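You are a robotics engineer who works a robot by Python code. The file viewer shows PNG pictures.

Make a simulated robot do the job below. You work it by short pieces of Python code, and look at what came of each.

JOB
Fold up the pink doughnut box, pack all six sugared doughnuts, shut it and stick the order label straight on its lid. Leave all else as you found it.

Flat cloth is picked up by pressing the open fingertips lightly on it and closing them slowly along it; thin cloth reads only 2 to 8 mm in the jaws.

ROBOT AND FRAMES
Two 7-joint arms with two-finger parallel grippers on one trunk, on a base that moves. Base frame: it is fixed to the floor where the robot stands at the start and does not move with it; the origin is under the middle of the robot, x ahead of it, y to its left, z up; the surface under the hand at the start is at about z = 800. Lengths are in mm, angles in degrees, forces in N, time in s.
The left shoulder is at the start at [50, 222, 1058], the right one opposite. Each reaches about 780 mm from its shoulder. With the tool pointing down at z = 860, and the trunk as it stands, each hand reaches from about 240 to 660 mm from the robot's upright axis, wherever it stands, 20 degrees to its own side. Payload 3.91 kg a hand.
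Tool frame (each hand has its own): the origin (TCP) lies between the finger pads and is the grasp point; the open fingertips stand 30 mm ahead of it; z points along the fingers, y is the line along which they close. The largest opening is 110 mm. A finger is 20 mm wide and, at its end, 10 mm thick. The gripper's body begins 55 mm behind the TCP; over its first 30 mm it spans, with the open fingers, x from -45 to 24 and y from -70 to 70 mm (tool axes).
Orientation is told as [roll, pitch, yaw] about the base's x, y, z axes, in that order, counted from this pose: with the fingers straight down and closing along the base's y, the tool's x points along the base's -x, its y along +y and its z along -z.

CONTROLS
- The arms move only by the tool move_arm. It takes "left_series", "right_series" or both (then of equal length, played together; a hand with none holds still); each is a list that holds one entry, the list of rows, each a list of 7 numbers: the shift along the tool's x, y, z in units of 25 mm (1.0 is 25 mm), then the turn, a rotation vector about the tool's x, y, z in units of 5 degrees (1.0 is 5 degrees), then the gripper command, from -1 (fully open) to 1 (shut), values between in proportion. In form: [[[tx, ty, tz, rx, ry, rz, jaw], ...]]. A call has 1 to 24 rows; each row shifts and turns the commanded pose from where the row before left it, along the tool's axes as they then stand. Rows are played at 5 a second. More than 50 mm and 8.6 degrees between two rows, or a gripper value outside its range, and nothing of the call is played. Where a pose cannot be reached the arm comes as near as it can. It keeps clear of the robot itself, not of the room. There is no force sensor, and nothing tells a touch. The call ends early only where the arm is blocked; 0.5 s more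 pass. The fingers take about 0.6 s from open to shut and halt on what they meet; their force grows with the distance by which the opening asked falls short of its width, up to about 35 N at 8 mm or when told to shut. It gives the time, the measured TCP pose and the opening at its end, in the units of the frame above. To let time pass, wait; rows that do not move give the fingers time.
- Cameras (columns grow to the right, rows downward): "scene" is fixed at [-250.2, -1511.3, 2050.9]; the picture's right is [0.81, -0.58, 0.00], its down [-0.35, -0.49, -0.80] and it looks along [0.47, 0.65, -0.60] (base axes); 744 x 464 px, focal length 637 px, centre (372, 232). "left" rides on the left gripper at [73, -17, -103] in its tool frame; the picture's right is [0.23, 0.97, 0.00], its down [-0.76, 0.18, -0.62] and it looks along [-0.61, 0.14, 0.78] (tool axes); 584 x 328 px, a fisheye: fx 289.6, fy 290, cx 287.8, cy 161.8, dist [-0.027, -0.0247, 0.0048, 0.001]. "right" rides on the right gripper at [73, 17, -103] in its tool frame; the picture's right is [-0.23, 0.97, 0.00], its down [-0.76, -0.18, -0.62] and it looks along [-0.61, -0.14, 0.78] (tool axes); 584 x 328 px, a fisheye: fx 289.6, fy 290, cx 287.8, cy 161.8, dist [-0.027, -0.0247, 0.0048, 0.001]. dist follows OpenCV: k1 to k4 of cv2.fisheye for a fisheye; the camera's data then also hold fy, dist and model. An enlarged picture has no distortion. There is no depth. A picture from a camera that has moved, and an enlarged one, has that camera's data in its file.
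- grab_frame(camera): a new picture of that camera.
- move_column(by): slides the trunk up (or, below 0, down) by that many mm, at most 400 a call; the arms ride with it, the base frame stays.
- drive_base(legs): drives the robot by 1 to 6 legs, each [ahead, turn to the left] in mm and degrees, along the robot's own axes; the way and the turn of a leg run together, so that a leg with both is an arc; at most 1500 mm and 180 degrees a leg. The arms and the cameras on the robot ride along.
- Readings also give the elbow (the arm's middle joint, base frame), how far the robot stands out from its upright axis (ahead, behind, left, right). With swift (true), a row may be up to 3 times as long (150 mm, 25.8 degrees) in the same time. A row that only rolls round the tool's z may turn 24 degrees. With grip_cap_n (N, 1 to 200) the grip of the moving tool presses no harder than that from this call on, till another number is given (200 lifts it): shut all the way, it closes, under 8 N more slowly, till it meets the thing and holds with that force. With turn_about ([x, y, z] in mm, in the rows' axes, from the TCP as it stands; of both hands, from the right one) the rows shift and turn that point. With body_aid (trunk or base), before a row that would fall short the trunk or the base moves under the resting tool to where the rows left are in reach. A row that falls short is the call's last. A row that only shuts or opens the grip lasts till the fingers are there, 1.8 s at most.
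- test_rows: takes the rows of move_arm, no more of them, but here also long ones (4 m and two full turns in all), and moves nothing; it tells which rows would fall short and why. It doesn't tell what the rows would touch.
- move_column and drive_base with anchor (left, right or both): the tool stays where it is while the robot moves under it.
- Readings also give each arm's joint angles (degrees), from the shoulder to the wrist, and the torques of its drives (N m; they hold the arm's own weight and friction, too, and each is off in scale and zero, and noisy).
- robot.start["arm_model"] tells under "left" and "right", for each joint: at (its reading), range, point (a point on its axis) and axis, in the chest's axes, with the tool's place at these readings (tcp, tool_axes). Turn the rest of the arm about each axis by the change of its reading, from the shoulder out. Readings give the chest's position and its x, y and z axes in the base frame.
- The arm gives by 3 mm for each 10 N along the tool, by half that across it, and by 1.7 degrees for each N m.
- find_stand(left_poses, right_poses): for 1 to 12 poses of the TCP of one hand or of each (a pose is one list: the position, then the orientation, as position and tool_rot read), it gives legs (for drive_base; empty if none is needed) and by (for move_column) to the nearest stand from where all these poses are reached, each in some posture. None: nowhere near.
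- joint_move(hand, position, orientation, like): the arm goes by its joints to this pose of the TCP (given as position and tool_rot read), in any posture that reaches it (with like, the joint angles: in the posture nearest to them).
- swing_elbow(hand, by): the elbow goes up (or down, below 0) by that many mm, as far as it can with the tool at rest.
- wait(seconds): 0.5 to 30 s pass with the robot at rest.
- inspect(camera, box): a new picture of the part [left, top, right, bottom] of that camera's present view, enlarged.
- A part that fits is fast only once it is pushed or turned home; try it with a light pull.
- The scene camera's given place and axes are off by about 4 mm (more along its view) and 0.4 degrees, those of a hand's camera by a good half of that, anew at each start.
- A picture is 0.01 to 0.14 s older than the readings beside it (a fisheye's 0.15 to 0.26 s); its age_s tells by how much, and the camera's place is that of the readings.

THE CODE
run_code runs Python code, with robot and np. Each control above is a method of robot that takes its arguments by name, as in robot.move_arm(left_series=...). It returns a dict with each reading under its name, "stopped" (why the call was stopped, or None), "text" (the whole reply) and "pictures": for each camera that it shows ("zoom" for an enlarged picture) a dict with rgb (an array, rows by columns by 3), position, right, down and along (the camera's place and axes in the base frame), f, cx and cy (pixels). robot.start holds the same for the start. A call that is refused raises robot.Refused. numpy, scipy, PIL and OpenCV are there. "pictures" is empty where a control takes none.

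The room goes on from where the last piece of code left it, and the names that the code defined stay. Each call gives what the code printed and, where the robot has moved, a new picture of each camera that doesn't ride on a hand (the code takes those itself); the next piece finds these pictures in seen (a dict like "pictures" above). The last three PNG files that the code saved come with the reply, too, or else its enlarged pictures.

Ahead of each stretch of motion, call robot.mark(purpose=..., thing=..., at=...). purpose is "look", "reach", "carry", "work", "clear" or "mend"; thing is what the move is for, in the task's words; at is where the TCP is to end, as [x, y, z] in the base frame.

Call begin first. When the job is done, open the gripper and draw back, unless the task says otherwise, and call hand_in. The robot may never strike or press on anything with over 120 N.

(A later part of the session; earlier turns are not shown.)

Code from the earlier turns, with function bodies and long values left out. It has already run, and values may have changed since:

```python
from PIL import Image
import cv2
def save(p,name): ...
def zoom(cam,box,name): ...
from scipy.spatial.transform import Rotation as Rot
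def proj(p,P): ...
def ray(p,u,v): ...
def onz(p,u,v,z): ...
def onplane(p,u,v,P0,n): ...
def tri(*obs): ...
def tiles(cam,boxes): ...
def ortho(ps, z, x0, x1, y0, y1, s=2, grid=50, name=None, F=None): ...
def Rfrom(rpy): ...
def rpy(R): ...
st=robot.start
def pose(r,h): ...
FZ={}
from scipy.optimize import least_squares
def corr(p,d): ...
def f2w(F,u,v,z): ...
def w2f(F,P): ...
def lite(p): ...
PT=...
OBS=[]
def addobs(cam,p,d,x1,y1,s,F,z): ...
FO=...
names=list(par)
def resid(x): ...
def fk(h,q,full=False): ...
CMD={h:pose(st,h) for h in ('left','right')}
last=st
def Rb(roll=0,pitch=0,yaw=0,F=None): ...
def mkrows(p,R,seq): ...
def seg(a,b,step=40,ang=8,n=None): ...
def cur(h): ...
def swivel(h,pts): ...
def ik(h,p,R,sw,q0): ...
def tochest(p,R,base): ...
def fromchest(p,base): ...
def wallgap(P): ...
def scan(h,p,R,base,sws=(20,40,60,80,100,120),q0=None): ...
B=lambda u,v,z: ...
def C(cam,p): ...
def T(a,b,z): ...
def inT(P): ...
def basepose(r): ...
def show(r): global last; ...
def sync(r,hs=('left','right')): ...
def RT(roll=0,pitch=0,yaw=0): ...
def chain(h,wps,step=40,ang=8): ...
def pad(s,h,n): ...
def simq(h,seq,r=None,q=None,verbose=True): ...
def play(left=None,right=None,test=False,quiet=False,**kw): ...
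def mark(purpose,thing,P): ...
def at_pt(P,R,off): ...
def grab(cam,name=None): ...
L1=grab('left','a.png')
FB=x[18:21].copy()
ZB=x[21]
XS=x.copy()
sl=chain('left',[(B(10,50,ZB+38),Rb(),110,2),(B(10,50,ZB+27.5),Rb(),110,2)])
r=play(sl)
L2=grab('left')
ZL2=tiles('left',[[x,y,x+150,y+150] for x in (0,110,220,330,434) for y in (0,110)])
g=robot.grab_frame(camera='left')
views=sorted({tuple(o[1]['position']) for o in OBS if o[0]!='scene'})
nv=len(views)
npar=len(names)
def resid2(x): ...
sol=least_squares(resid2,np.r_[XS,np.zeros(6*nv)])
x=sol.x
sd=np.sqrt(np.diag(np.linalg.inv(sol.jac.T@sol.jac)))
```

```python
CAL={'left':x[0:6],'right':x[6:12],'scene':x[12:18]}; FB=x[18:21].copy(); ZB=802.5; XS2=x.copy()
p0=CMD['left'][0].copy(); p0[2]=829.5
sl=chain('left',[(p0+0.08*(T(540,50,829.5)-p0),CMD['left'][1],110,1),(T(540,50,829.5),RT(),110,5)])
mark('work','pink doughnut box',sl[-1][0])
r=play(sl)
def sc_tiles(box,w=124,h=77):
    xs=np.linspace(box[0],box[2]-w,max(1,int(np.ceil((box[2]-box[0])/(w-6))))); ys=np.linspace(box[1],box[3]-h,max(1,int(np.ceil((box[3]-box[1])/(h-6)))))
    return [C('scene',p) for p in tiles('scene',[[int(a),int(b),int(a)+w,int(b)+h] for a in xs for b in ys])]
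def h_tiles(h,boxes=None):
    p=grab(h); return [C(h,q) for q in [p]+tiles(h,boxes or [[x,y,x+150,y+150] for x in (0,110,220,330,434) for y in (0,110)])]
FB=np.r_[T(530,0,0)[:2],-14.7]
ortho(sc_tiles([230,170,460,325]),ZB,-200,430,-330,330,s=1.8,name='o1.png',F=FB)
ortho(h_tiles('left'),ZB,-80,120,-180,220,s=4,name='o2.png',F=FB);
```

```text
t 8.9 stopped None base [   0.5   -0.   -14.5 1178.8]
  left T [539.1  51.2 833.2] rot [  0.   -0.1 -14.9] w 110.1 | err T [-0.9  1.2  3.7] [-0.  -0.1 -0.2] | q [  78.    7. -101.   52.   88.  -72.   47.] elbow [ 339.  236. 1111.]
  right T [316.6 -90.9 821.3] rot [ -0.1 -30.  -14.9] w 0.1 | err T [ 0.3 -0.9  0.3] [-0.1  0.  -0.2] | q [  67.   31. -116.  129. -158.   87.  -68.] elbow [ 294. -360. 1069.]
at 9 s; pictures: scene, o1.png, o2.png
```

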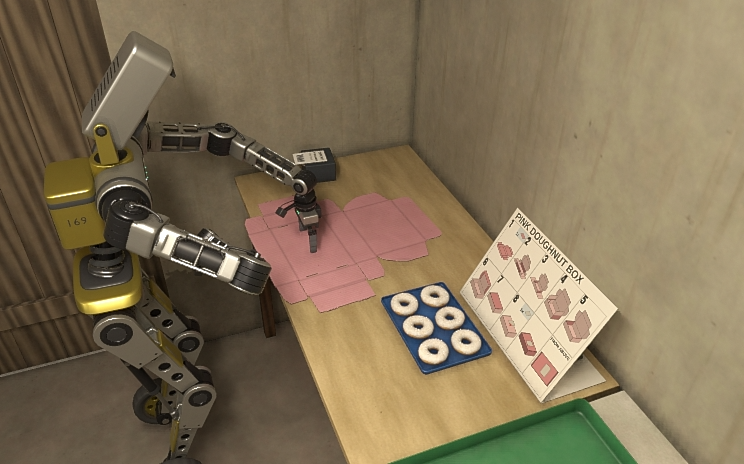

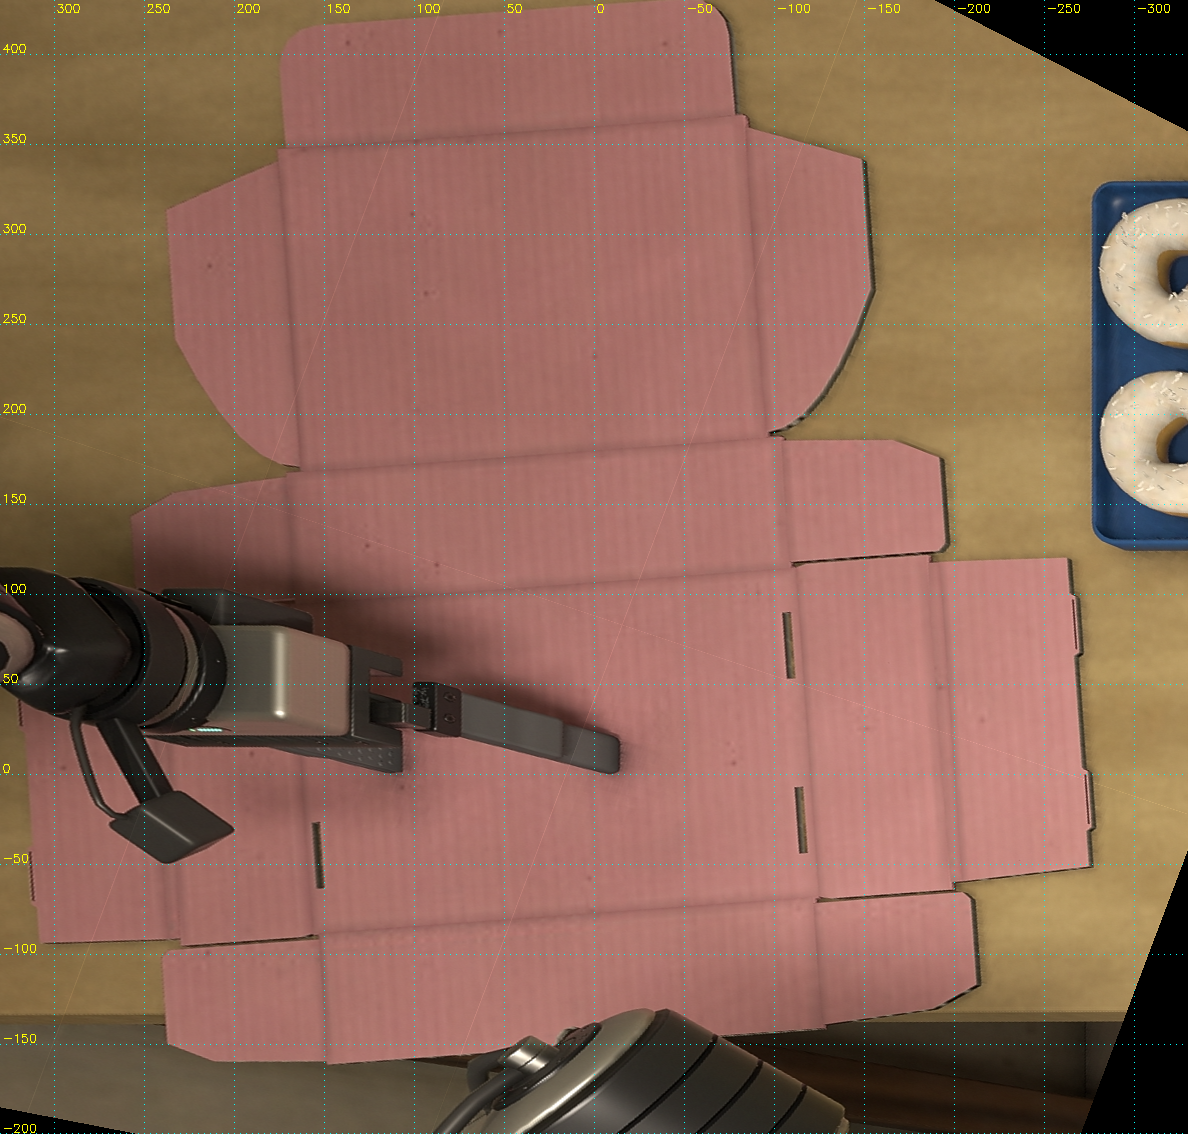

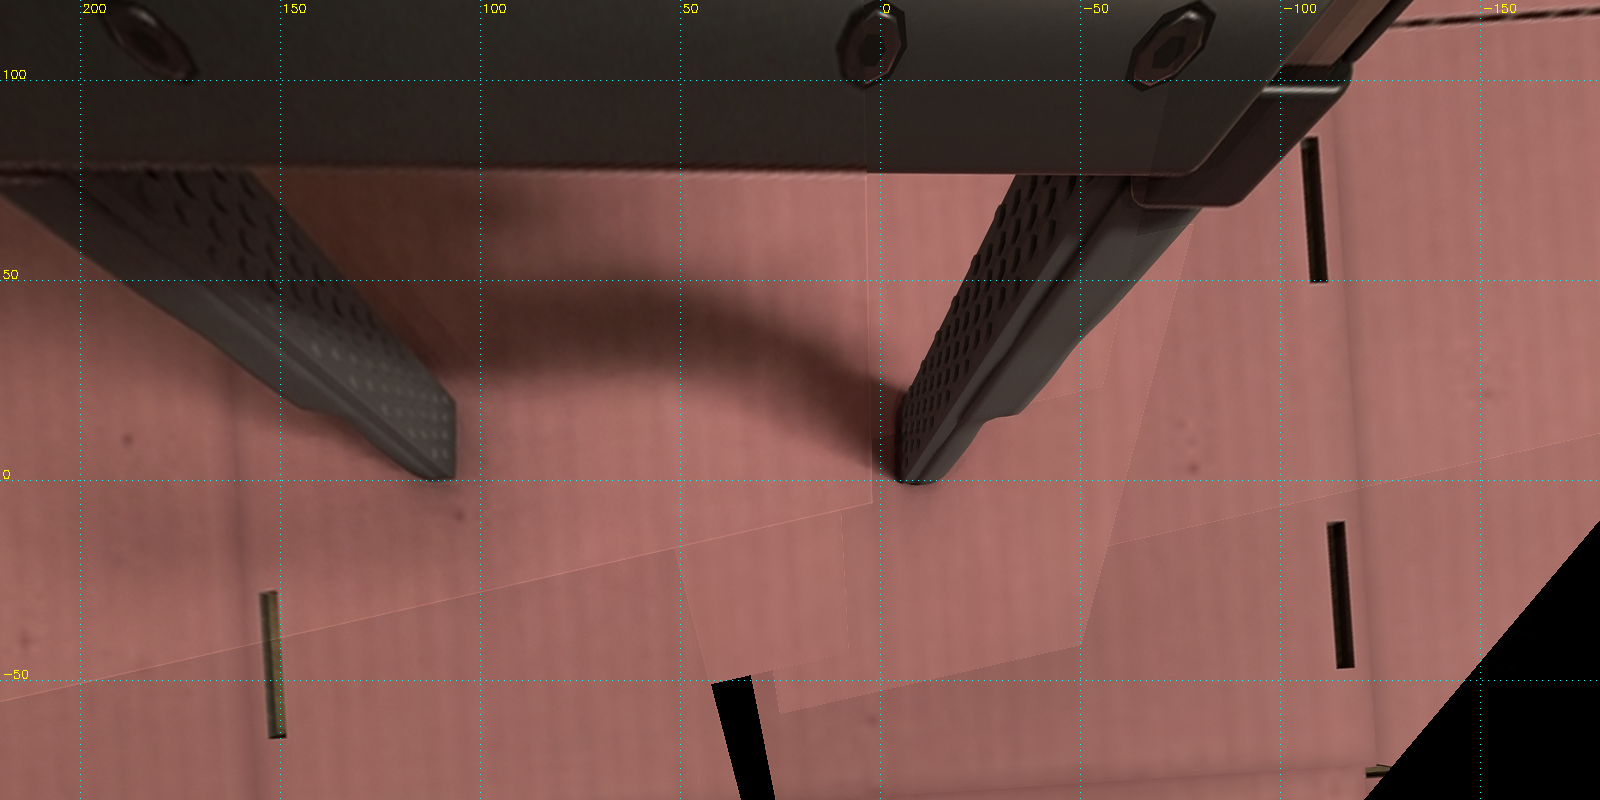

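```python
FB=np.r_[T(541.8,22,0)[:2],-14.7+3.9]
Rp=Rb(pitch=-30); VP=-100
def fw(r_,th,v=VP): return at_pt(B(-91.6-r_*np.cos(np.radians(th)),v,801.5+r_*np.sin(np.radians(th))),Rp,(-10,0,30))
print(inT(fw(69.5,-18)+Rp@np.array([-10,0,30])))
wp=[(at_pt(T(365,-90,780),Rp,(-10,0,30)),Rp,0,1),(fw(70,-18),Rp,0,2),(fw(67.5,-8),Rp,0,1),(fw(66.3,0),Rp,0,1)]
for th,r_ in ((8,65),(16,63.8),(26,62.6),(38,61.5),(50,60.5),(63,59.5),(76,58),(89,57),(101,56),(111,56),(118,56)): wp.append((fw(r_,th),Rp,0,1))
sr=chain('right',wp)
play(None,sr,test=True)
mark('work','front wall of the doughnut box',sr[-1][0])
r=play(None,sr)
zoom('scene',[230,160,380,290],'a.png'); grab('right','b.png');
```

```text
[391.27 -88.49 780.02]
 sim right qmin [  68.   31. -117.  110. -159.   69.  -90.] qmax [  81.   34. -108.  124. -137.   78.  -73.] elbow b [-370. -358.] end elbow [ 312. -358. 1131.] sw 97 err 0.2
16 rows; every row is in reach
t 12.4 stopped None base [   0.5    0.1  -14.5 1178.9]
  left T [540.   49.5 833.1] rot [  0.   -0.1 -14.9] w 110.0 | err T [ 0.  -0.5  3.6] [-0.  -0.1 -0.2] | q [  78.    6. -101.   52.   88.  -72.   47.] elbow [ 339.  238. 1112.]
  right T [459.  -85.  872.2] rot [  0.  -29.9 -11. ] w 0.1 | err T [-0.8 -1.2  0.3] [ 0.   0.1 -0.2] | q [  80.   31. -107.  110. -138.   69.  -90.] elbow [ 311. -357. 1128.]
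at 12 s; pictures: scene, a.png, b.png
```

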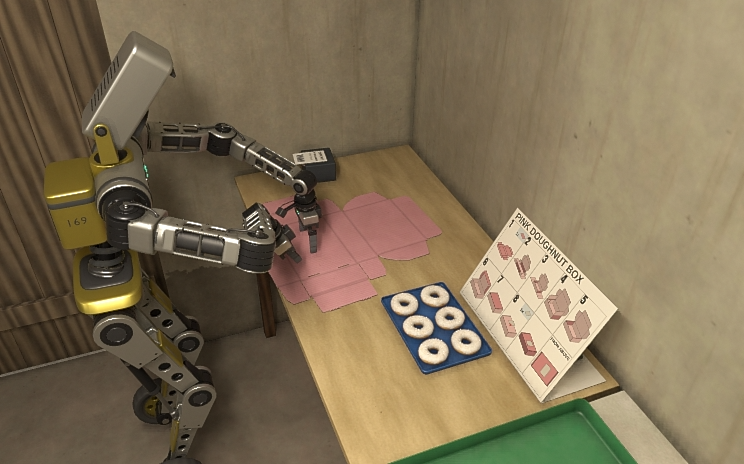

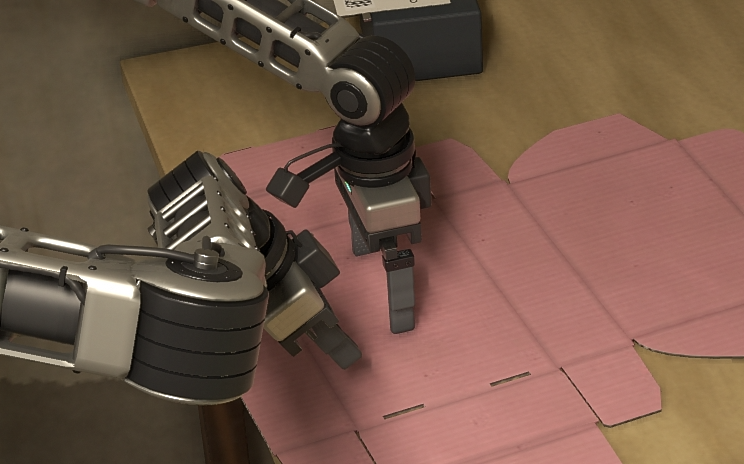

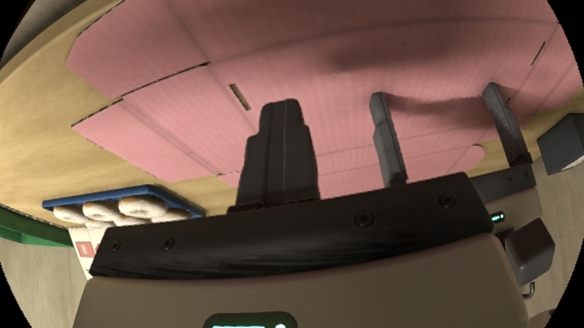

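```python
ortho(sc_tiles([230,170,460,325]),ZB,-200,200,-330,330,s=2,name='o1.png',F=FB)
ortho(h_tiles('left'),ZB,-80,120,-180,220,s=3,name='o2.png',F=FB)
zoom('scene',[262,255,332,315],'a.png');
```

```text
at 12 s; pictures: o1.png, o2.png, a.png
```

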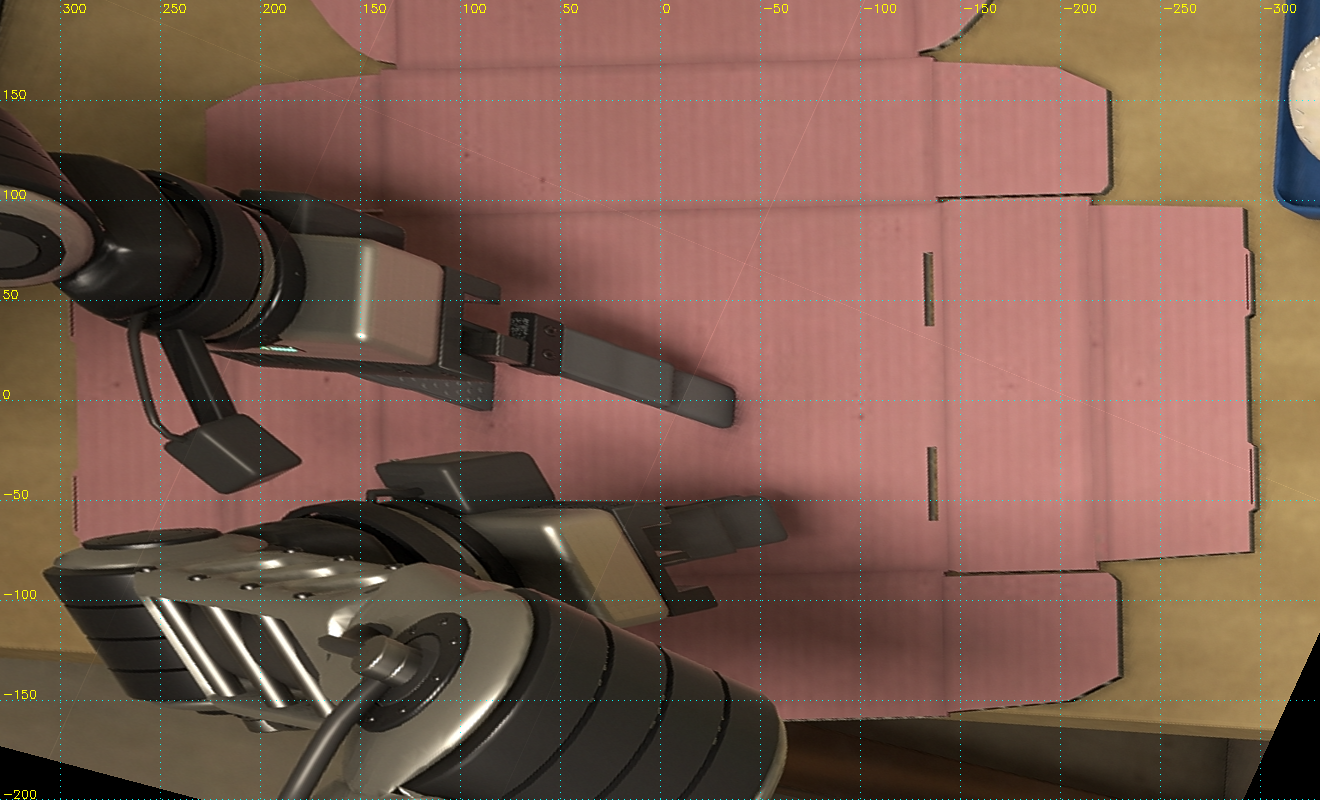

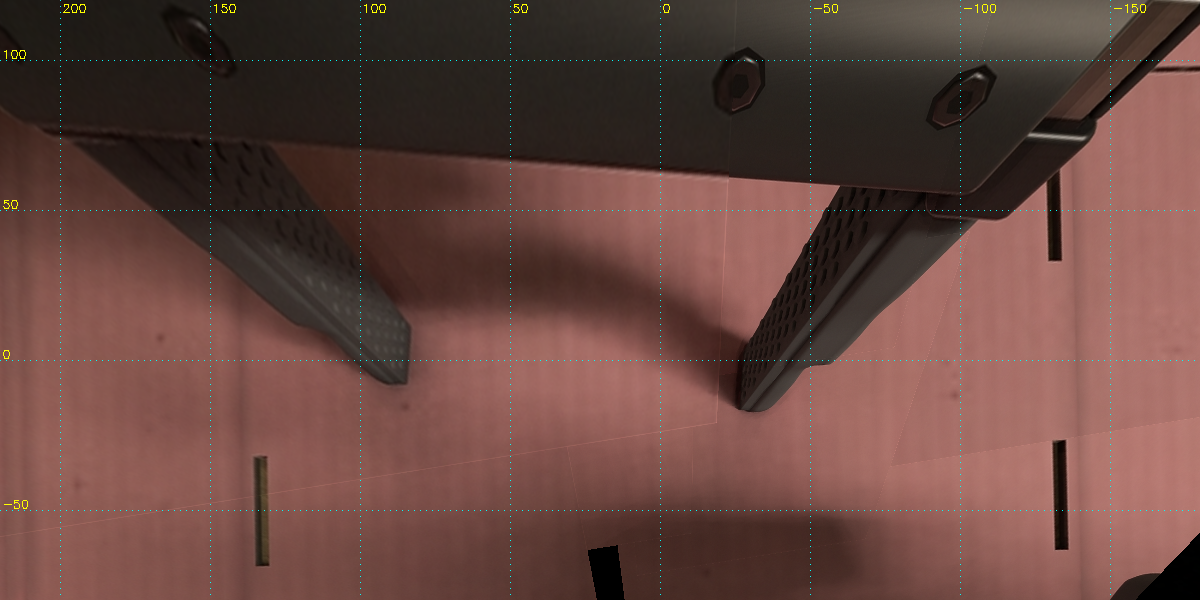

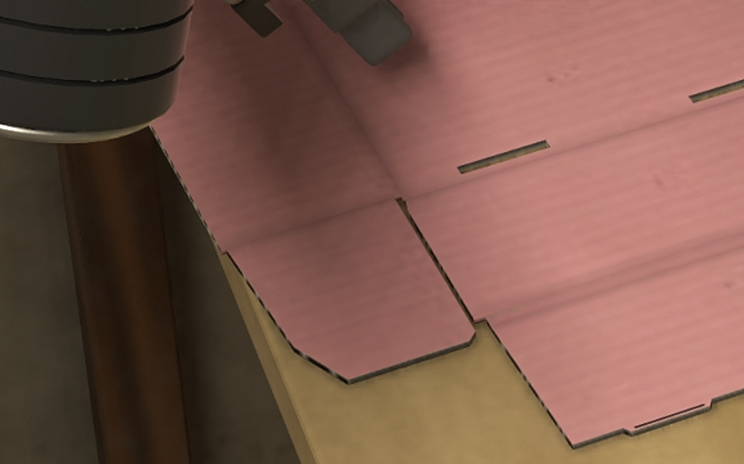

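```python
FB=np.r_[T(542.9,22,0)[:2],-14.7+5.1]
Rp=Rb(pitch=-55); Rm=Rb(pitch=-47); VP=40
tp=(-10,0,30)
sr=chain('right',[(at_pt(B(-185,-10,838),Rm,tp),Rm,0,4),(at_pt(B(-186,35,795),Rp,tp),Rp,0,2),(at_pt(B(-172,VP,783),Rp,tp),Rp,0,1),(at_pt(B(-152,VP,783),Rp,tp),Rp,0,2)])
sl=chain('left',[(T(540,50,827.5),RT(),110,4)])
play(sl,sr,test=True)
scan('right',sr[-1][0],sr[-1][1],basepose(last),q0=last['right_joint angles'])
```

```text
sim left qmin [  77.    6. -102.   52.   88.  -72.   47.] qmax [  77.    6. -102.   52.   88.  -72.   47.] elbow b [237. 237.] end elbow [ 339.  237. 1108.] sw 96 err 0.0
 sim right qmin [  58.    1. -123.  100. -180.   75.  -82.] qmax [  78.   29. -109.  123. -147.  100.  -59.] elbow b [-346. -209.] end elbow [ 303. -212. 1020.] sw 84 err 0.1
9 rows; every row is in reach
  right 120 [  80.  -17. -143.  100. -156.   87.  -33.] err 0.0 elbow [ 283. -201. 1112.] wall 657  
  right 100 [  69.   -6. -132.  100. -168.   92.  -48.] err 0.0 elbow [ 267. -252. 1062.] wall 711 BAD [5]
  right 80 [  57.    3. -119.  100. -182.   93.  -64.] err 0.0 elbow [ 231. -287. 1008.] wall 754 BAD [5]
  right 60 [  43.    9. -105.  100. -195.   91.  -79.] err 0.0 elbow [ 179. -303.  958.] wall 782 BAD [5]
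  right 40 [  28.   11.  -89.  100. -207.   85.  -94.] err 0.0 elbow [ 118. -296.  917.] wall 791 BAD [5]
  right 20 [  13.    8.  -73.  100. -217.   77. -107.] err 0.0 elbow [  56. -268.  890.] wall 780 BAD [5]
at 12 s; pictures: scene
```

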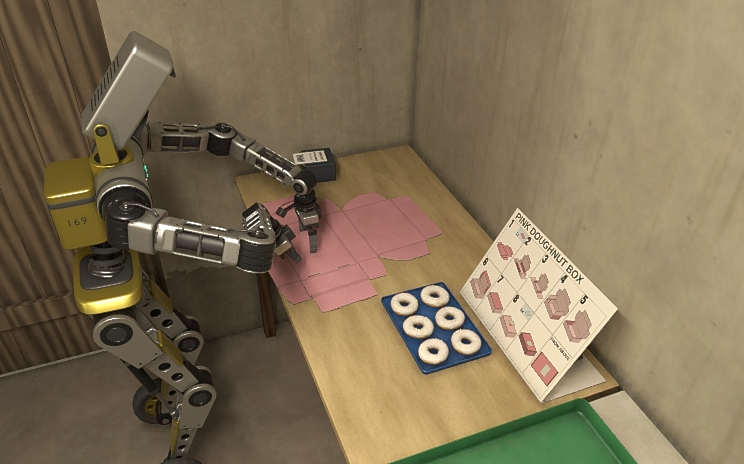

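```python
for pit,yw,vp in ((-50,15,35),(-50,25,35),(-45,10,35),(-50,0,35)):
    Rp=Rb(pitch=pit,yaw=yw)
    print(pit,yw); scan('right',at_pt(B(-150,vp,783),Rp,tp),Rp,basepose(last),sws=(90,105,115),q0=last['right_joint angles'])
```

```text
-50 15
  right 115 [  80.   -2. -139.  108. -171.   76.  -49.] err 0.0 elbow [ 279. -277. 1111.] wall 732 BAD [5]
  right 105 [  74.    4. -133.  108. -174.   77.  -57.] err 0.0 elbow [ 266. -303. 1084.] wall 760 BAD [5]
  right 90 [  65.   11. -123.  108. -180.   77.  -70.] err 0.0 elbow [ 237. -332. 1043.] wall 796 BAD [5]
-50 25
  right 115 [  80.    5. -139.  110. -180.   67.  -56.] err 0.0 elbow [ 271. -312. 1110.] wall 767 BAD [5]
  right 105 [  74.   11. -132.  110. -182.   67.  -65.] err 0.0 elbow [ 254. -336. 1084.] wall 796 BAD [5]
  right 90 [  64.   18. -121.  110. -185.   67.  -79.] err 0.0 elbow [ 221. -363. 1042.] wall 830 BAD [5]
-45 10
  right 115 [  82.   -4. -137.  107. -161.   74.  -49.] err 0.0 elbow [ 283. -267. 1122.] wall 721  
  right 105 [  76.    2. -131.  107. -164.   77.  -57.] err 0.0 elbow [ 272. -292. 1094.] wall 748 BAD [5]
  right 90 [  66.    8. -121.  107. -171.   80.  -69.] err 0.0 elbow [ 246. -320. 1050.] wall 782 BAD [5]
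-50 0
  right 115 [  80.  -11. -138.  102. -156.   84.  -40.] err 0.0 elbow [ 284. -230. 1112.] wall 685  
  right 105 [  74.   -6. -133.  102. -161.   87.  -47.] err 0.0 elbow [ 275. -255. 1085.] wall 711  
  right 90 [  65.    1. -123.  102. -170.   90.  -58.] err 0.0 elbow [ 253. -285. 1043.] wall 746 BAD [5]
at 12 s; pictures: none, as the robot has not moved
```

```python
Rp=Rb(pitch=-50); Rm=Rb(pitch=-42); VP=37
sr=chain('right',[(at_pt(B(-182,-15,838),Rm,tp),Rm,0,4),(at_pt(B(-186,30,795),Rp,tp),Rp,0,2),(at_pt(B(-174,VP,780),Rp,tp),Rp,0,1),(at_pt(B(-153,VP,780),Rp,tp),Rp,0,2)])
sl=chain('left',[(T(540,50,827.5),RT(),110,4)])
mark('mend','front wall of the doughnut box',sr[-1][0])
r=play(sl,sr); print(r['right_joint torques'],r['left_joint torques'])
Zr=h_tiles('right',[[200,40,380,220]])
def overlay(p,pts,name,gain=1.0,lines=()):
    im=cv2.convertScaleAbs(p['rgb'],alpha=gain)
    for P in pts:
        q=proj(p,P); cv2.circle(im,(int(round(q[0])),int(round(q[1]))),2,(0,255,0),-1)
    for L in lines:
        L=np.array(L); L=np.vstack([np.linspace(a,b,12) for a,b in zip(L[:-1],L[1:])]); q=proj(p,L)
        if np.isfinite(q).all(): cv2.polylines(im,[np.clip(q,-5000,5000).round().astype(np.int32)],False,(0,255,255),1)
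    if name: Image.fromarray(im).save(name)
    return im
p,R=pose(r,'right')
overlay(Zr[1],[p+R@np.array([sx*10,0,30]) for sx in (-1,1)],'a.png',2,[[B(-164.4,-100,802.5),B(-164.4,130,802.5)],[T(396,-100,800),T(396,200,800)]])
zoom('scene',[230,160,380,290],'b.png');
```

```text
t 14.7 stopped None base [  -0.2    1.   -14.5 1177.5]
  left T [540.   49.5 833. ] rot [  0.   -0.1 -14.9] w 110.0 | err T [ 0.  -0.5  5.5] [-0.  -0.1 -0.2] | q [  78.    6. -101.   52.   88.  -72.   47.] elbow [ 339.  236. 1111.]
  right T [355.8  41.5 790.8] rot [ -0.2 -50.3  -9.6] w 0.1 | err T [-2.1 -1.1 -0.8] [-0.2 -0.3 -0.2] | q [  72.   -5. -131.  102. -163.   88.  -49.] elbow [ 328. -179. 1072.]
[9.42, -0.95, 4.41, 1.41, -0.71, 0.41, 0.05] [10.43, 0.15, 2.64, 0.29, 0.12, 0.37, 0.03]
at 15 s; pictures: scene, a.png, b.png
```

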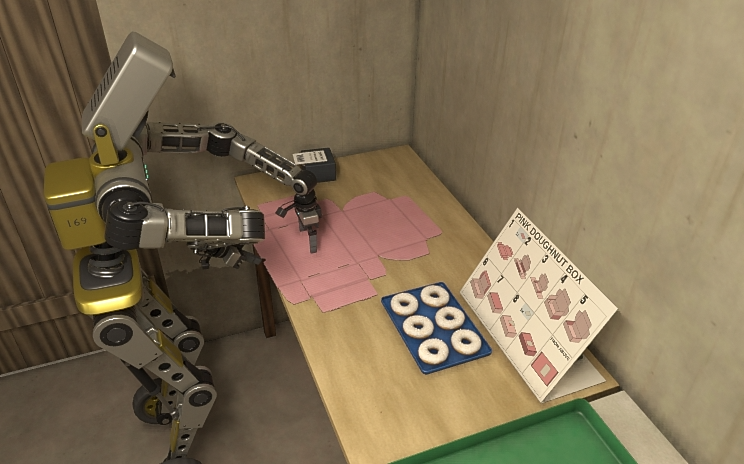

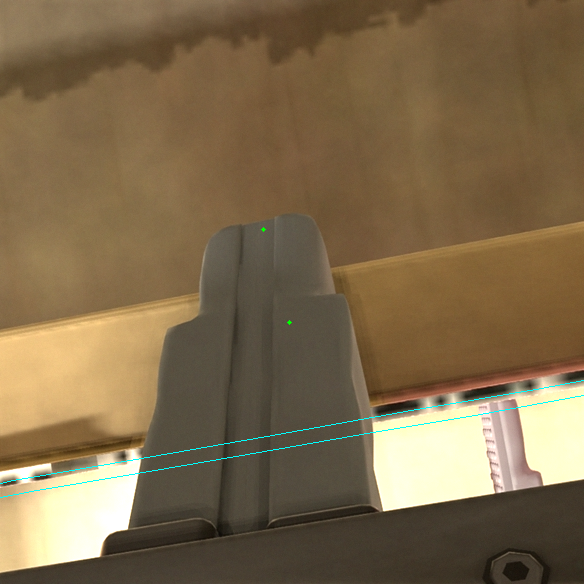

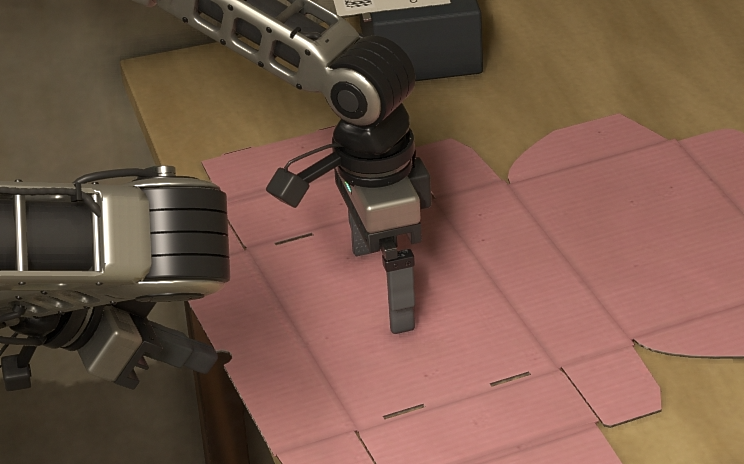

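```python
def fw(r_,th,v=None): return at_pt(B(-91.6-r_*np.cos(np.radians(th)),VP if v is None else v,801.5+r_*np.sin(np.radians(th))),Rp,tp)
wp=[(at_pt(B(-150,VP,787),Rp,tp),Rp,0,1),(at_pt(B(-149.5,VP,795),Rp,tp),Rp,0,1),(at_pt(B(-149,VP,803),Rp,tp),Rp,0,1)]
for th,r_ in ((10,56.5),(20,55.5),(32,55),(45,54)): wp.append((fw(r_,th),Rp,0,1))
sr=chain('right',wp)
mark('work','front wall of the doughnut box',fw(54,118))
r=play(None,sr); print(r['right_joint torques'],r['left_joint torques'])
zoom('scene',[230,170,380,310],'b.png'); grab('right','a.png');
```

```text
t 16.4 stopped None base [  -0.1    0.8  -14.5 1177.5]
  left T [542.6  49.9 834. ] rot [  0.   -0.3 -15. ] w 110.0 | err T [ 2.6 -0.1  6.5] [-0.1 -0.3 -0.3] | q [  78.    6. -101.   52.   88.  -72.   47.] elbow [ 339.  236. 1111.]
  right T [376.9  44.1 849.6] rot [ -0.4 -49.7  -9.5] w 0.1 | err T [-4.1 -0.6 -1.7] [-0.2  0.3 -0.2] | q [  80.   -2. -125.  109. -156.   89.  -53.] elbow [ 343. -193. 1116.]
[13.01, 0.68, 6.39, -0.45, -1.75, 0.87, 0.01] [9.68, -0.23, 2.14, 1.1, 0.54, -0.25, 0.12]
at 16 s; pictures: scene, b.png, a.png
```

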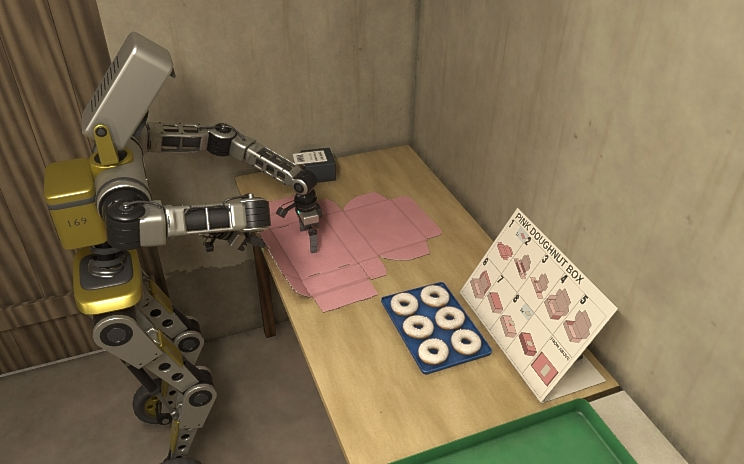

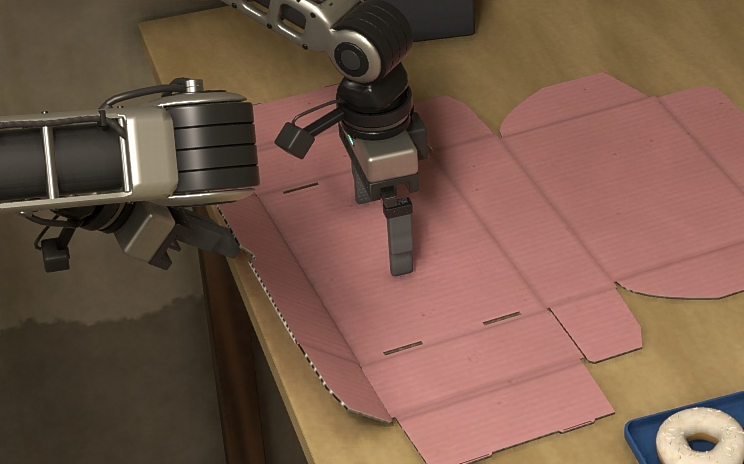

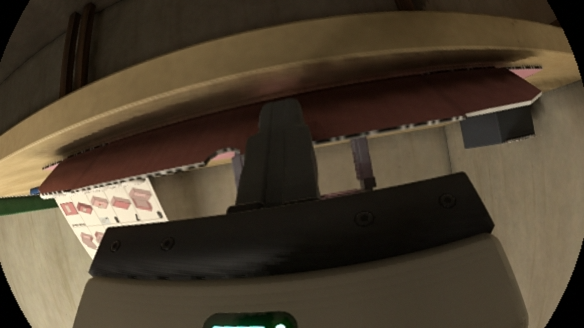

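```python
wp=[(fw(r_,th),Rp,0,1) for th,r_ in ((58,54),(72,54),(86,54),(99,54),(110,54),(118,54),(122,54))]
sr=chain('right',wp)
r=play(None,sr); print(r['right_joint torques'],r['left_joint torques'])
za=C('scene',zoom('scene',[260,220,370,310],'a.png'))
wp=[(fw(r_,th),Rp,0,1) for th,r_ in ((110,55),(92,57),(75,60),(62,64))]
mark('clear','front wall of the doughnut box',wp[-1][0])
r=play(None,chain('right',wp)); print(r['right_joint torques'],r['left_joint torques'])
zb=C('scene',zoom('scene',[260,220,370,310],'b.png')); grab('right','c.png');
```

```text
t 18.2 stopped None base [  -0.3    1.   -14.5 1177.5]
  left T [542.6  49.9 833.7] rot [  0.   -0.4 -14.9] w 110.0 | err T [ 2.6 -0.1  6.2] [-0.1 -0.4 -0.2] | q [  78.    6. -101.   52.   88.  -72.   47.] elbow [ 339.  236. 1111.]
  right T [446.2  51.4 862.8] rot [  0.  -50.4  -9.7] w 0.1 | err T [-1.4  0.8  3.9] [-0.1 -0.4 -0.1] | q [  84.   -0. -123.   99. -154.   78.  -60.] elbow [ 345. -204. 1134.]
[10.29, 0.77, 3.24, -1.29, -0.41, 0.39, 0.11] [9.8, 0.21, 2.21, 1.13, 0.66, -0.43, 0.12]
t 19.4 stopped None base [   0.1    0.9  -14.5 1177.5]
  left T [542.5  49.9 833.6] rot [  0.   -0.3 -15. ] w 110.0 | err T [ 2.5 -0.1  6.1] [-0.1 -0.3 -0.3] | q [  78.    6. -101.   52.   88.  -72.   47.] elbow [ 339.  236. 1111.]
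  right T [390.4  46.2 870.1] rot [ -0.2 -50.2  -9.6] w 0.1 | err T [1.2 0.7 0.5] [-0.2 -0.2 -0.2] | q [  83.   -1. -123.  110. -154.   88.  -54.] elbow [ 345. -195. 1133.]
[9.93, -0.67, 4.97, 0.26, -0.75, 0.49, 0.12] [9.76, 0.04, 2.35, 0.98, 0.55, -0.22, 0.1]
at 19 s; pictures: scene, a.png, b.png, c.png
```

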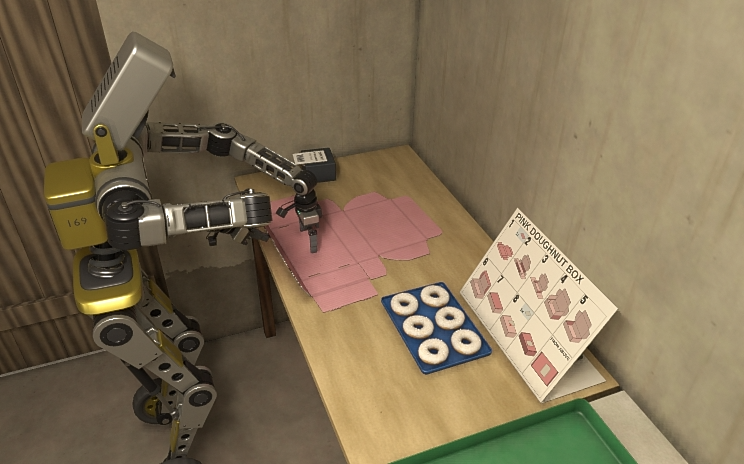

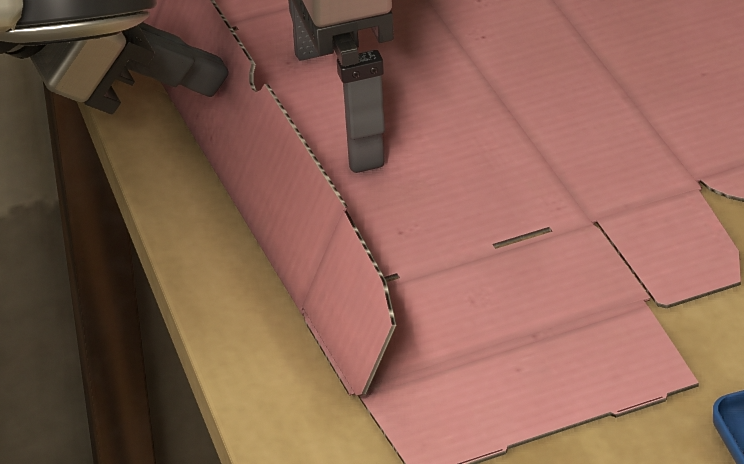

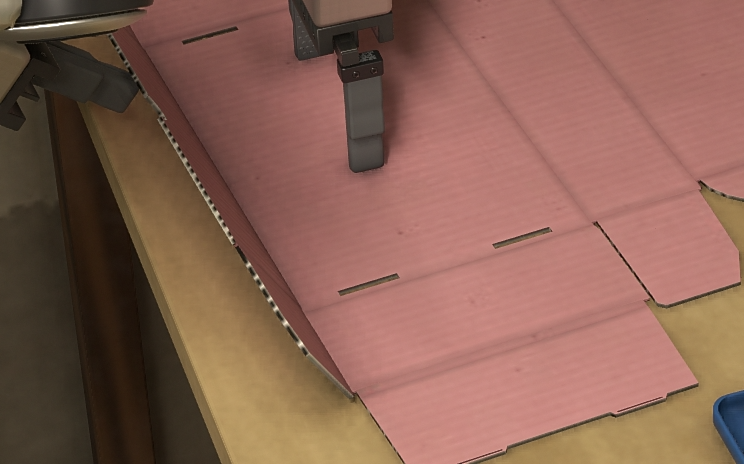

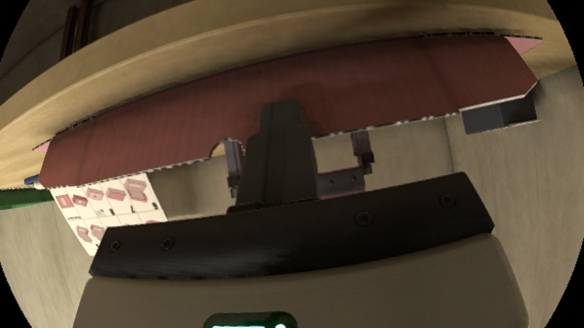

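```python
def Hx(axis,pt,ang):
    R=Rot.from_rotvec(np.radians(ang)*np.array(axis,float)).as_matrix(); M=np.eye(4); M[:3,:3]=R; M[:3,3]=np.array(pt)-R@np.array(pt,float); return M
ANG0=dict(f=0,b=0,lid=0,tuck=0,efl=0,efr=0,ebl=0,ebr=0,ol=0,orr=0,sl=0,sr=0,il=0,ir=0,dl=0,dr=0)
def boxT(A,F=None,z0=801.3):
    F=FB if F is None else F
    W=np.eye(4); W[:3,:3]=Rot.from_euler('z',F[2],degrees=True).as_matrix(); W[:3,3]=[F[0],F[1],z0]
    M={'base':W}
    M['f']=W@Hx((0,1,0),(-91.6,0,0),A['f']); M['b']=W@Hx((0,-1,0),(91.6,0,0),A['b'])
    M['lid']=M['b']@Hx((0,-1,0),(164.6,0,0),A['lid']); M['tuck']=M['lid']@Hx((0,-1,0),(344,0,0),A['tuck'])
    for s,k,o in ((1,'l','ol'),(-1,'r','orr')):
        M['ef'+k]=M['f']@Hx((s,0,0),(0,s*138,0),A['ef'+k]); M['eb'+k]=M['b']@Hx((s,0,0),(0,s*138,0),A['eb'+k])
        M['d'+k]=M['lid']@Hx((s,0,0),(0,s*130,0),A['d'+k])
        M[o]=W@Hx((s,0,0),(0,s*140.7,0),A[o]); M['s'+k]=M[o]@Hx((s,0,0),(0,s*215,0),A['s'+k]); M['i'+k]=M['s'+k]@Hx((s,0,0),(0,s*221.5,0),A['i'+k])
    return M
POLY={'base':[(-91.6,-140.7),(91.6,-140.7),(91.6,140.7),(-91.6,140.7)],'f':[(-91.6,-138),(-164.4,-138),(-164.4,138),(-91.6,138)],'b':[(91.6,-138),(164.6,-138),(164.6,138),(91.6,138)],
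 'lid':[(164.6,-130),(344,-130),(344,130),(164.6,130)],'tuck':[(344,-125),(392,-125),(405,-118),(411,-104),(411,104),(405,118),(392,125),(344,125)]}
for s,k,o in ((1,'l','ol'),(-1,'r','orr')):
    e=[(95,138),(95,221),(99,225.2),(147.3,225.2),(158.5,199),(162.5,138)]
    POLY['ef'+k]=[(-a,s*b) for a,b in e]; POLY['eb'+k]=[(a,s*b) for a,b in e]
    POLY['d'+k]=[(a,s*b) for a,b in [(168,130),(171,143),(180,154),(200,170),(222,184),(243,194.5),(314,194.5),(337,130)]]
    POLY[o]=[(-93.3,s*140.7),(-93.3,s*215),(93.3,s*215),(93.3,s*140.7)]
    POLY['s'+k]=[(-89,s*215),(-89,s*221.5),(89,s*221.5),(89,s*215)]
    POLY['i'+k]=[(-89,s*221.5),(-85.6,s*292.3),(85.6,s*292.3),(89,s*221.5)]
def bp(M,k,u,v,n=0): return (M[k]@np.array([u,v,n,1.]))[:3]
def boxlines(A,F=None,keys=None):
    M=boxT(A,F); return [[bp(M,k,u,v) for u,v in POLY[k]+POLY[k][:1]] for k in (keys or POLY)]
def fitbox(obs,free,A,F=None,fitF=False):
    F=np.array(FB if F is None else F,float); A=dict(A)
    def f(x):
        A2=dict(A); A2.update(zip(free,x)); F2=F+x[len(free):] if fitF else F; M=boxT(A2,F2)
        return np.concatenate([(proj(p,bp(M,k,*uv))-np.array(px))*np.linalg.norm(bp(M,k,*uv)-p['position'])/p['f'] for p,k,uv,px in obs])
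    s=least_squares(f,np.r_[[A[k] for k in free],np.zeros(3 if fitF else 0)]); A.update(zip(free,s.x.round(1)))
    F2=F+s.x[len(free):] if fitF else F
    print({k:float(A[k]) for k in free},'F(T)',inT(np.r_[F2[:2],0])[:2].round(1),round(F2[2]+14.7,2),'res mm',s.fun.round(1)); return A,F2
slots=lambda p,d:[(p,'base',(u,v,1.2),px) for (u,v),px in d.items()]
A,F=fitbox([(zb,'f',(-164.4,-138),(236,246))]+slots(zb,{(-30.4,-134.5):(397,276),(-67,-134.5):(339,292),(30.4,-134.5):(494,245),(67,-134.5):(551,230),(-30.4,134.5):(237,29),(-67,134.5):(183,41)}),['f'],dict(ANG0,f=70),fitF=True)
Aa,_=fitbox([(za,'f',(-164.4,-138),(346,211))],['f'],dict(ANG0,f=120),F)
overlay(zb,[],'a.png',1,boxlines(A,F))
Rr=C('right',grab('right')); overlay(Rr,[],'b.png',1.5,boxlines(A,F,['f','efl','efr']))
p,R=pose(last,'right'); q=w2f(F,p+R@np.array(tp)); print(q, np.degrees(np.arctan2(q[2]-801.3,-91.6-q[0])))
```

```text
{'f': 60.3} F(T) [547.   21.6] 5.12 res mm [-0.8 -1.   0.7 -0.3  0.3  0.9 -0.   0.7 -0.3 -0.7  0.1 -0.7 -0.1  1.1]
{'f': 115.2} F(T) [547.   21.6] 5.12 res mm [ 0.2 -2. ]
[-124.42   38.35  858.58] 60.19116157095336
at 19 s; pictures: a.png, b.png
```

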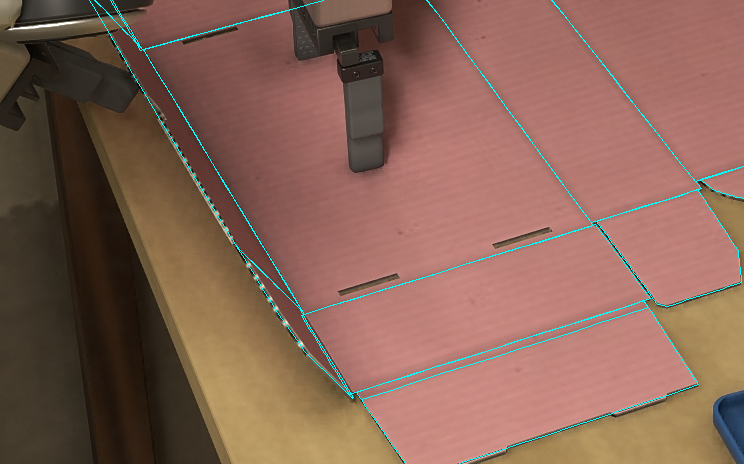

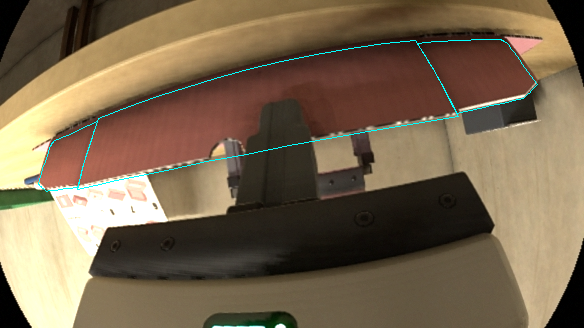

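```python
FB=F.copy()
def boxedges(lo,hi):
    c=np.array([[x,y,z] for x in (lo[0],hi[0]) for y in (lo[1],hi[1]) for z in (lo[2],hi[2])],float)
    return [c[[0,1,3,2,0]],c[[4,5,7,6,4]],c[[0,4]],c[[1,5]],c[[2,6]],c[[3,7]]]
def handboxes(h,w):
    s=-1 if h=='left' else 1; g=w/2
    return [((-10,g,0),(10,g+10,30)),((-10,-g-10,0),(10,-g,30)),((-10,g,-55),(10,g+16,0)),((-10,-g-16,-55),(10,-g,0)),
      ((-24,-56,-80),(24,56,-55)),((-24,-40,-112),(24,40,-80)),((-52,-20,-112),(-24,20,-72)),((-38,-38,-160),(38,38,-112)),((-36,-36,-226),(36,36,-160)),((58,s*17-17,-132),(98,s*17+17,-95))]
def handlines(h,p,R,w): return [p+L@R.T for lo,hi in handboxes(h,w) for L in boxedges(lo,hi)]
z=C('scene',zoom('scene',[270,165,345,260],'a.png'))
p,R=pose(last,'left'); overlay(z,[],'b.png',1.5,handlines('left',p,R,110))
z=C('scene',zoom('scene',[195,205,290,275],'x.png'))
p,R=pose(last,'right'); im1=overlay(z,[],None,1.5); im2=overlay(z,[],None,1.5,handlines('right',p,R,0)); Image.fromarray(np.vstack([im1,im2])).save('c.png')
im=np.hstack([np.array(Image.open('a.png'))[:,150:600],np.array(Image.open('b.png'))[:,150:600]]); Image.fromarray(im).resize((1800,928),Image.LANCZOS).save('b.png')
```

```text
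at 19 s; pictures: x.png, c.png, b.png
```

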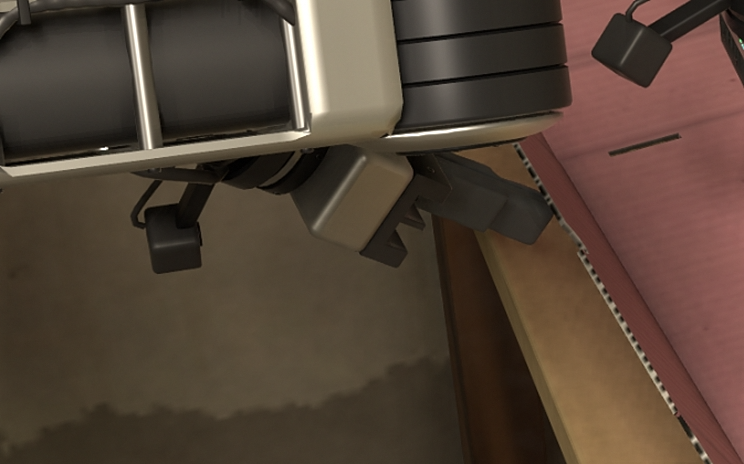

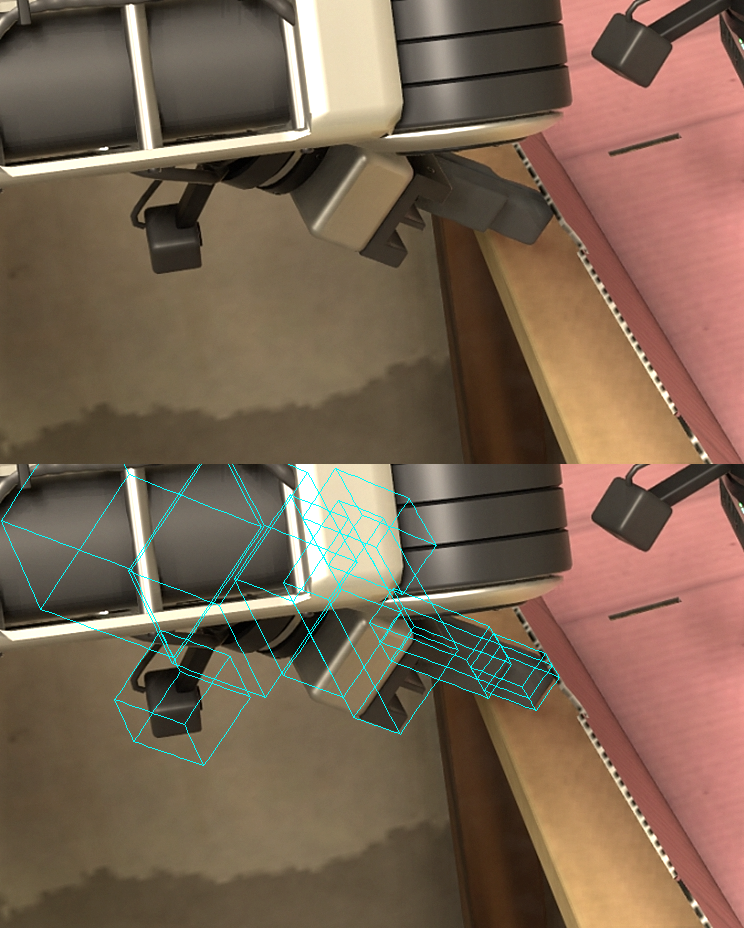

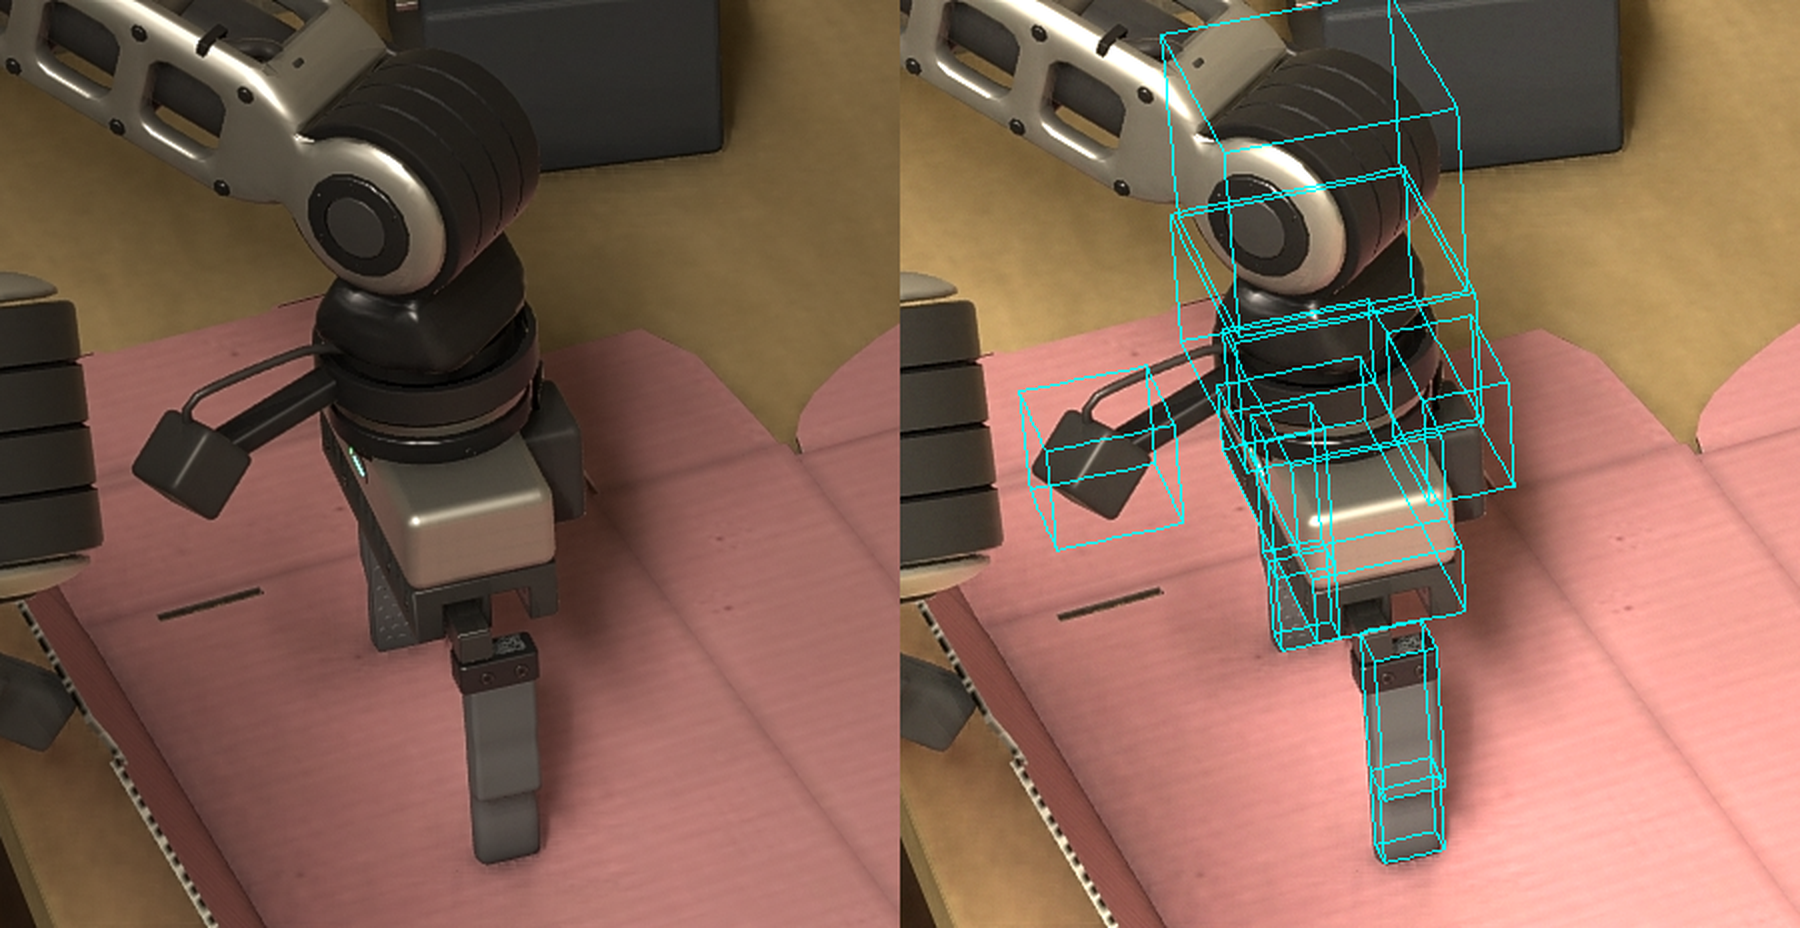

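```python
def handboxes(h,w):
    s=-1 if h=='left' else 1; g=w/2
    return [((-10,g,0),(10,g+10,30)),((-10,-g-10,0),(10,-g,30)),((-11,g,-55),(11,g+16,0)),((-11,-g-16,-55),(11,-g,0)),
      ((-24,-55,-104),(24,55,-55)),((-46,-21,-110),(-24,21,-70)),((-33,-33,-160),(33,33,-104)),((-35,-35,-226),(35,35,-160)),((63,s*19-16,-131),(99,s*19+16,-95)),((30,s*14-8,-140),(66,s*14+8,-115))]
VP=-62; Rp=Rb(pitch=-50)
sr=chain('right',[(fw(62,44,0),Rp,0,2),(fw(58,42,VP),Rp,0,2)])
mark('reach','front wall of the doughnut box',sr[-1][0])
r=play(None,sr); print(r['right_joint torques'])
zb=C('scene',zoom('scene',[260,220,370,310],'x.png')); 
overlay(zb,[],'a.png',1,boxlines(dict(ANG0,f=55),FB,['f','efr']))
Rr=C('right',grab('right')); overlay(Rr,[],'b.png',1.5,boxlines(dict(ANG0,f=55),FB,['f','efl','efr']));
```

```text
t 20.9 stopped None base [   0.1    1.   -14.5 1180.6]
  left T [542.5  49.9 833.6] rot [  0.   -0.3 -15. ] w 110.0 | err T [ 2.5 -0.1  6.1] [-0.1 -0.3 -0.3] | q [  77.    6. -101.   52.   88.  -72.   47.] elbow [ 337.  236. 1112.]
  right T [388.7 -54.4 853.4] rot [ -0.2 -50.2  -9.6] w 0.1 | err T [-0.4  0.4  1.5] [-0.2 -0.2 -0.2] | q [  88.   11. -137.  121. -164.   83.  -46.] elbow [ 345. -268. 1158.]
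[9.75, -0.55, 4.36, 0.93, -0.57, 0.48, 0.01]
at 21 s; pictures: scene, x.png, a.png, b.png
```

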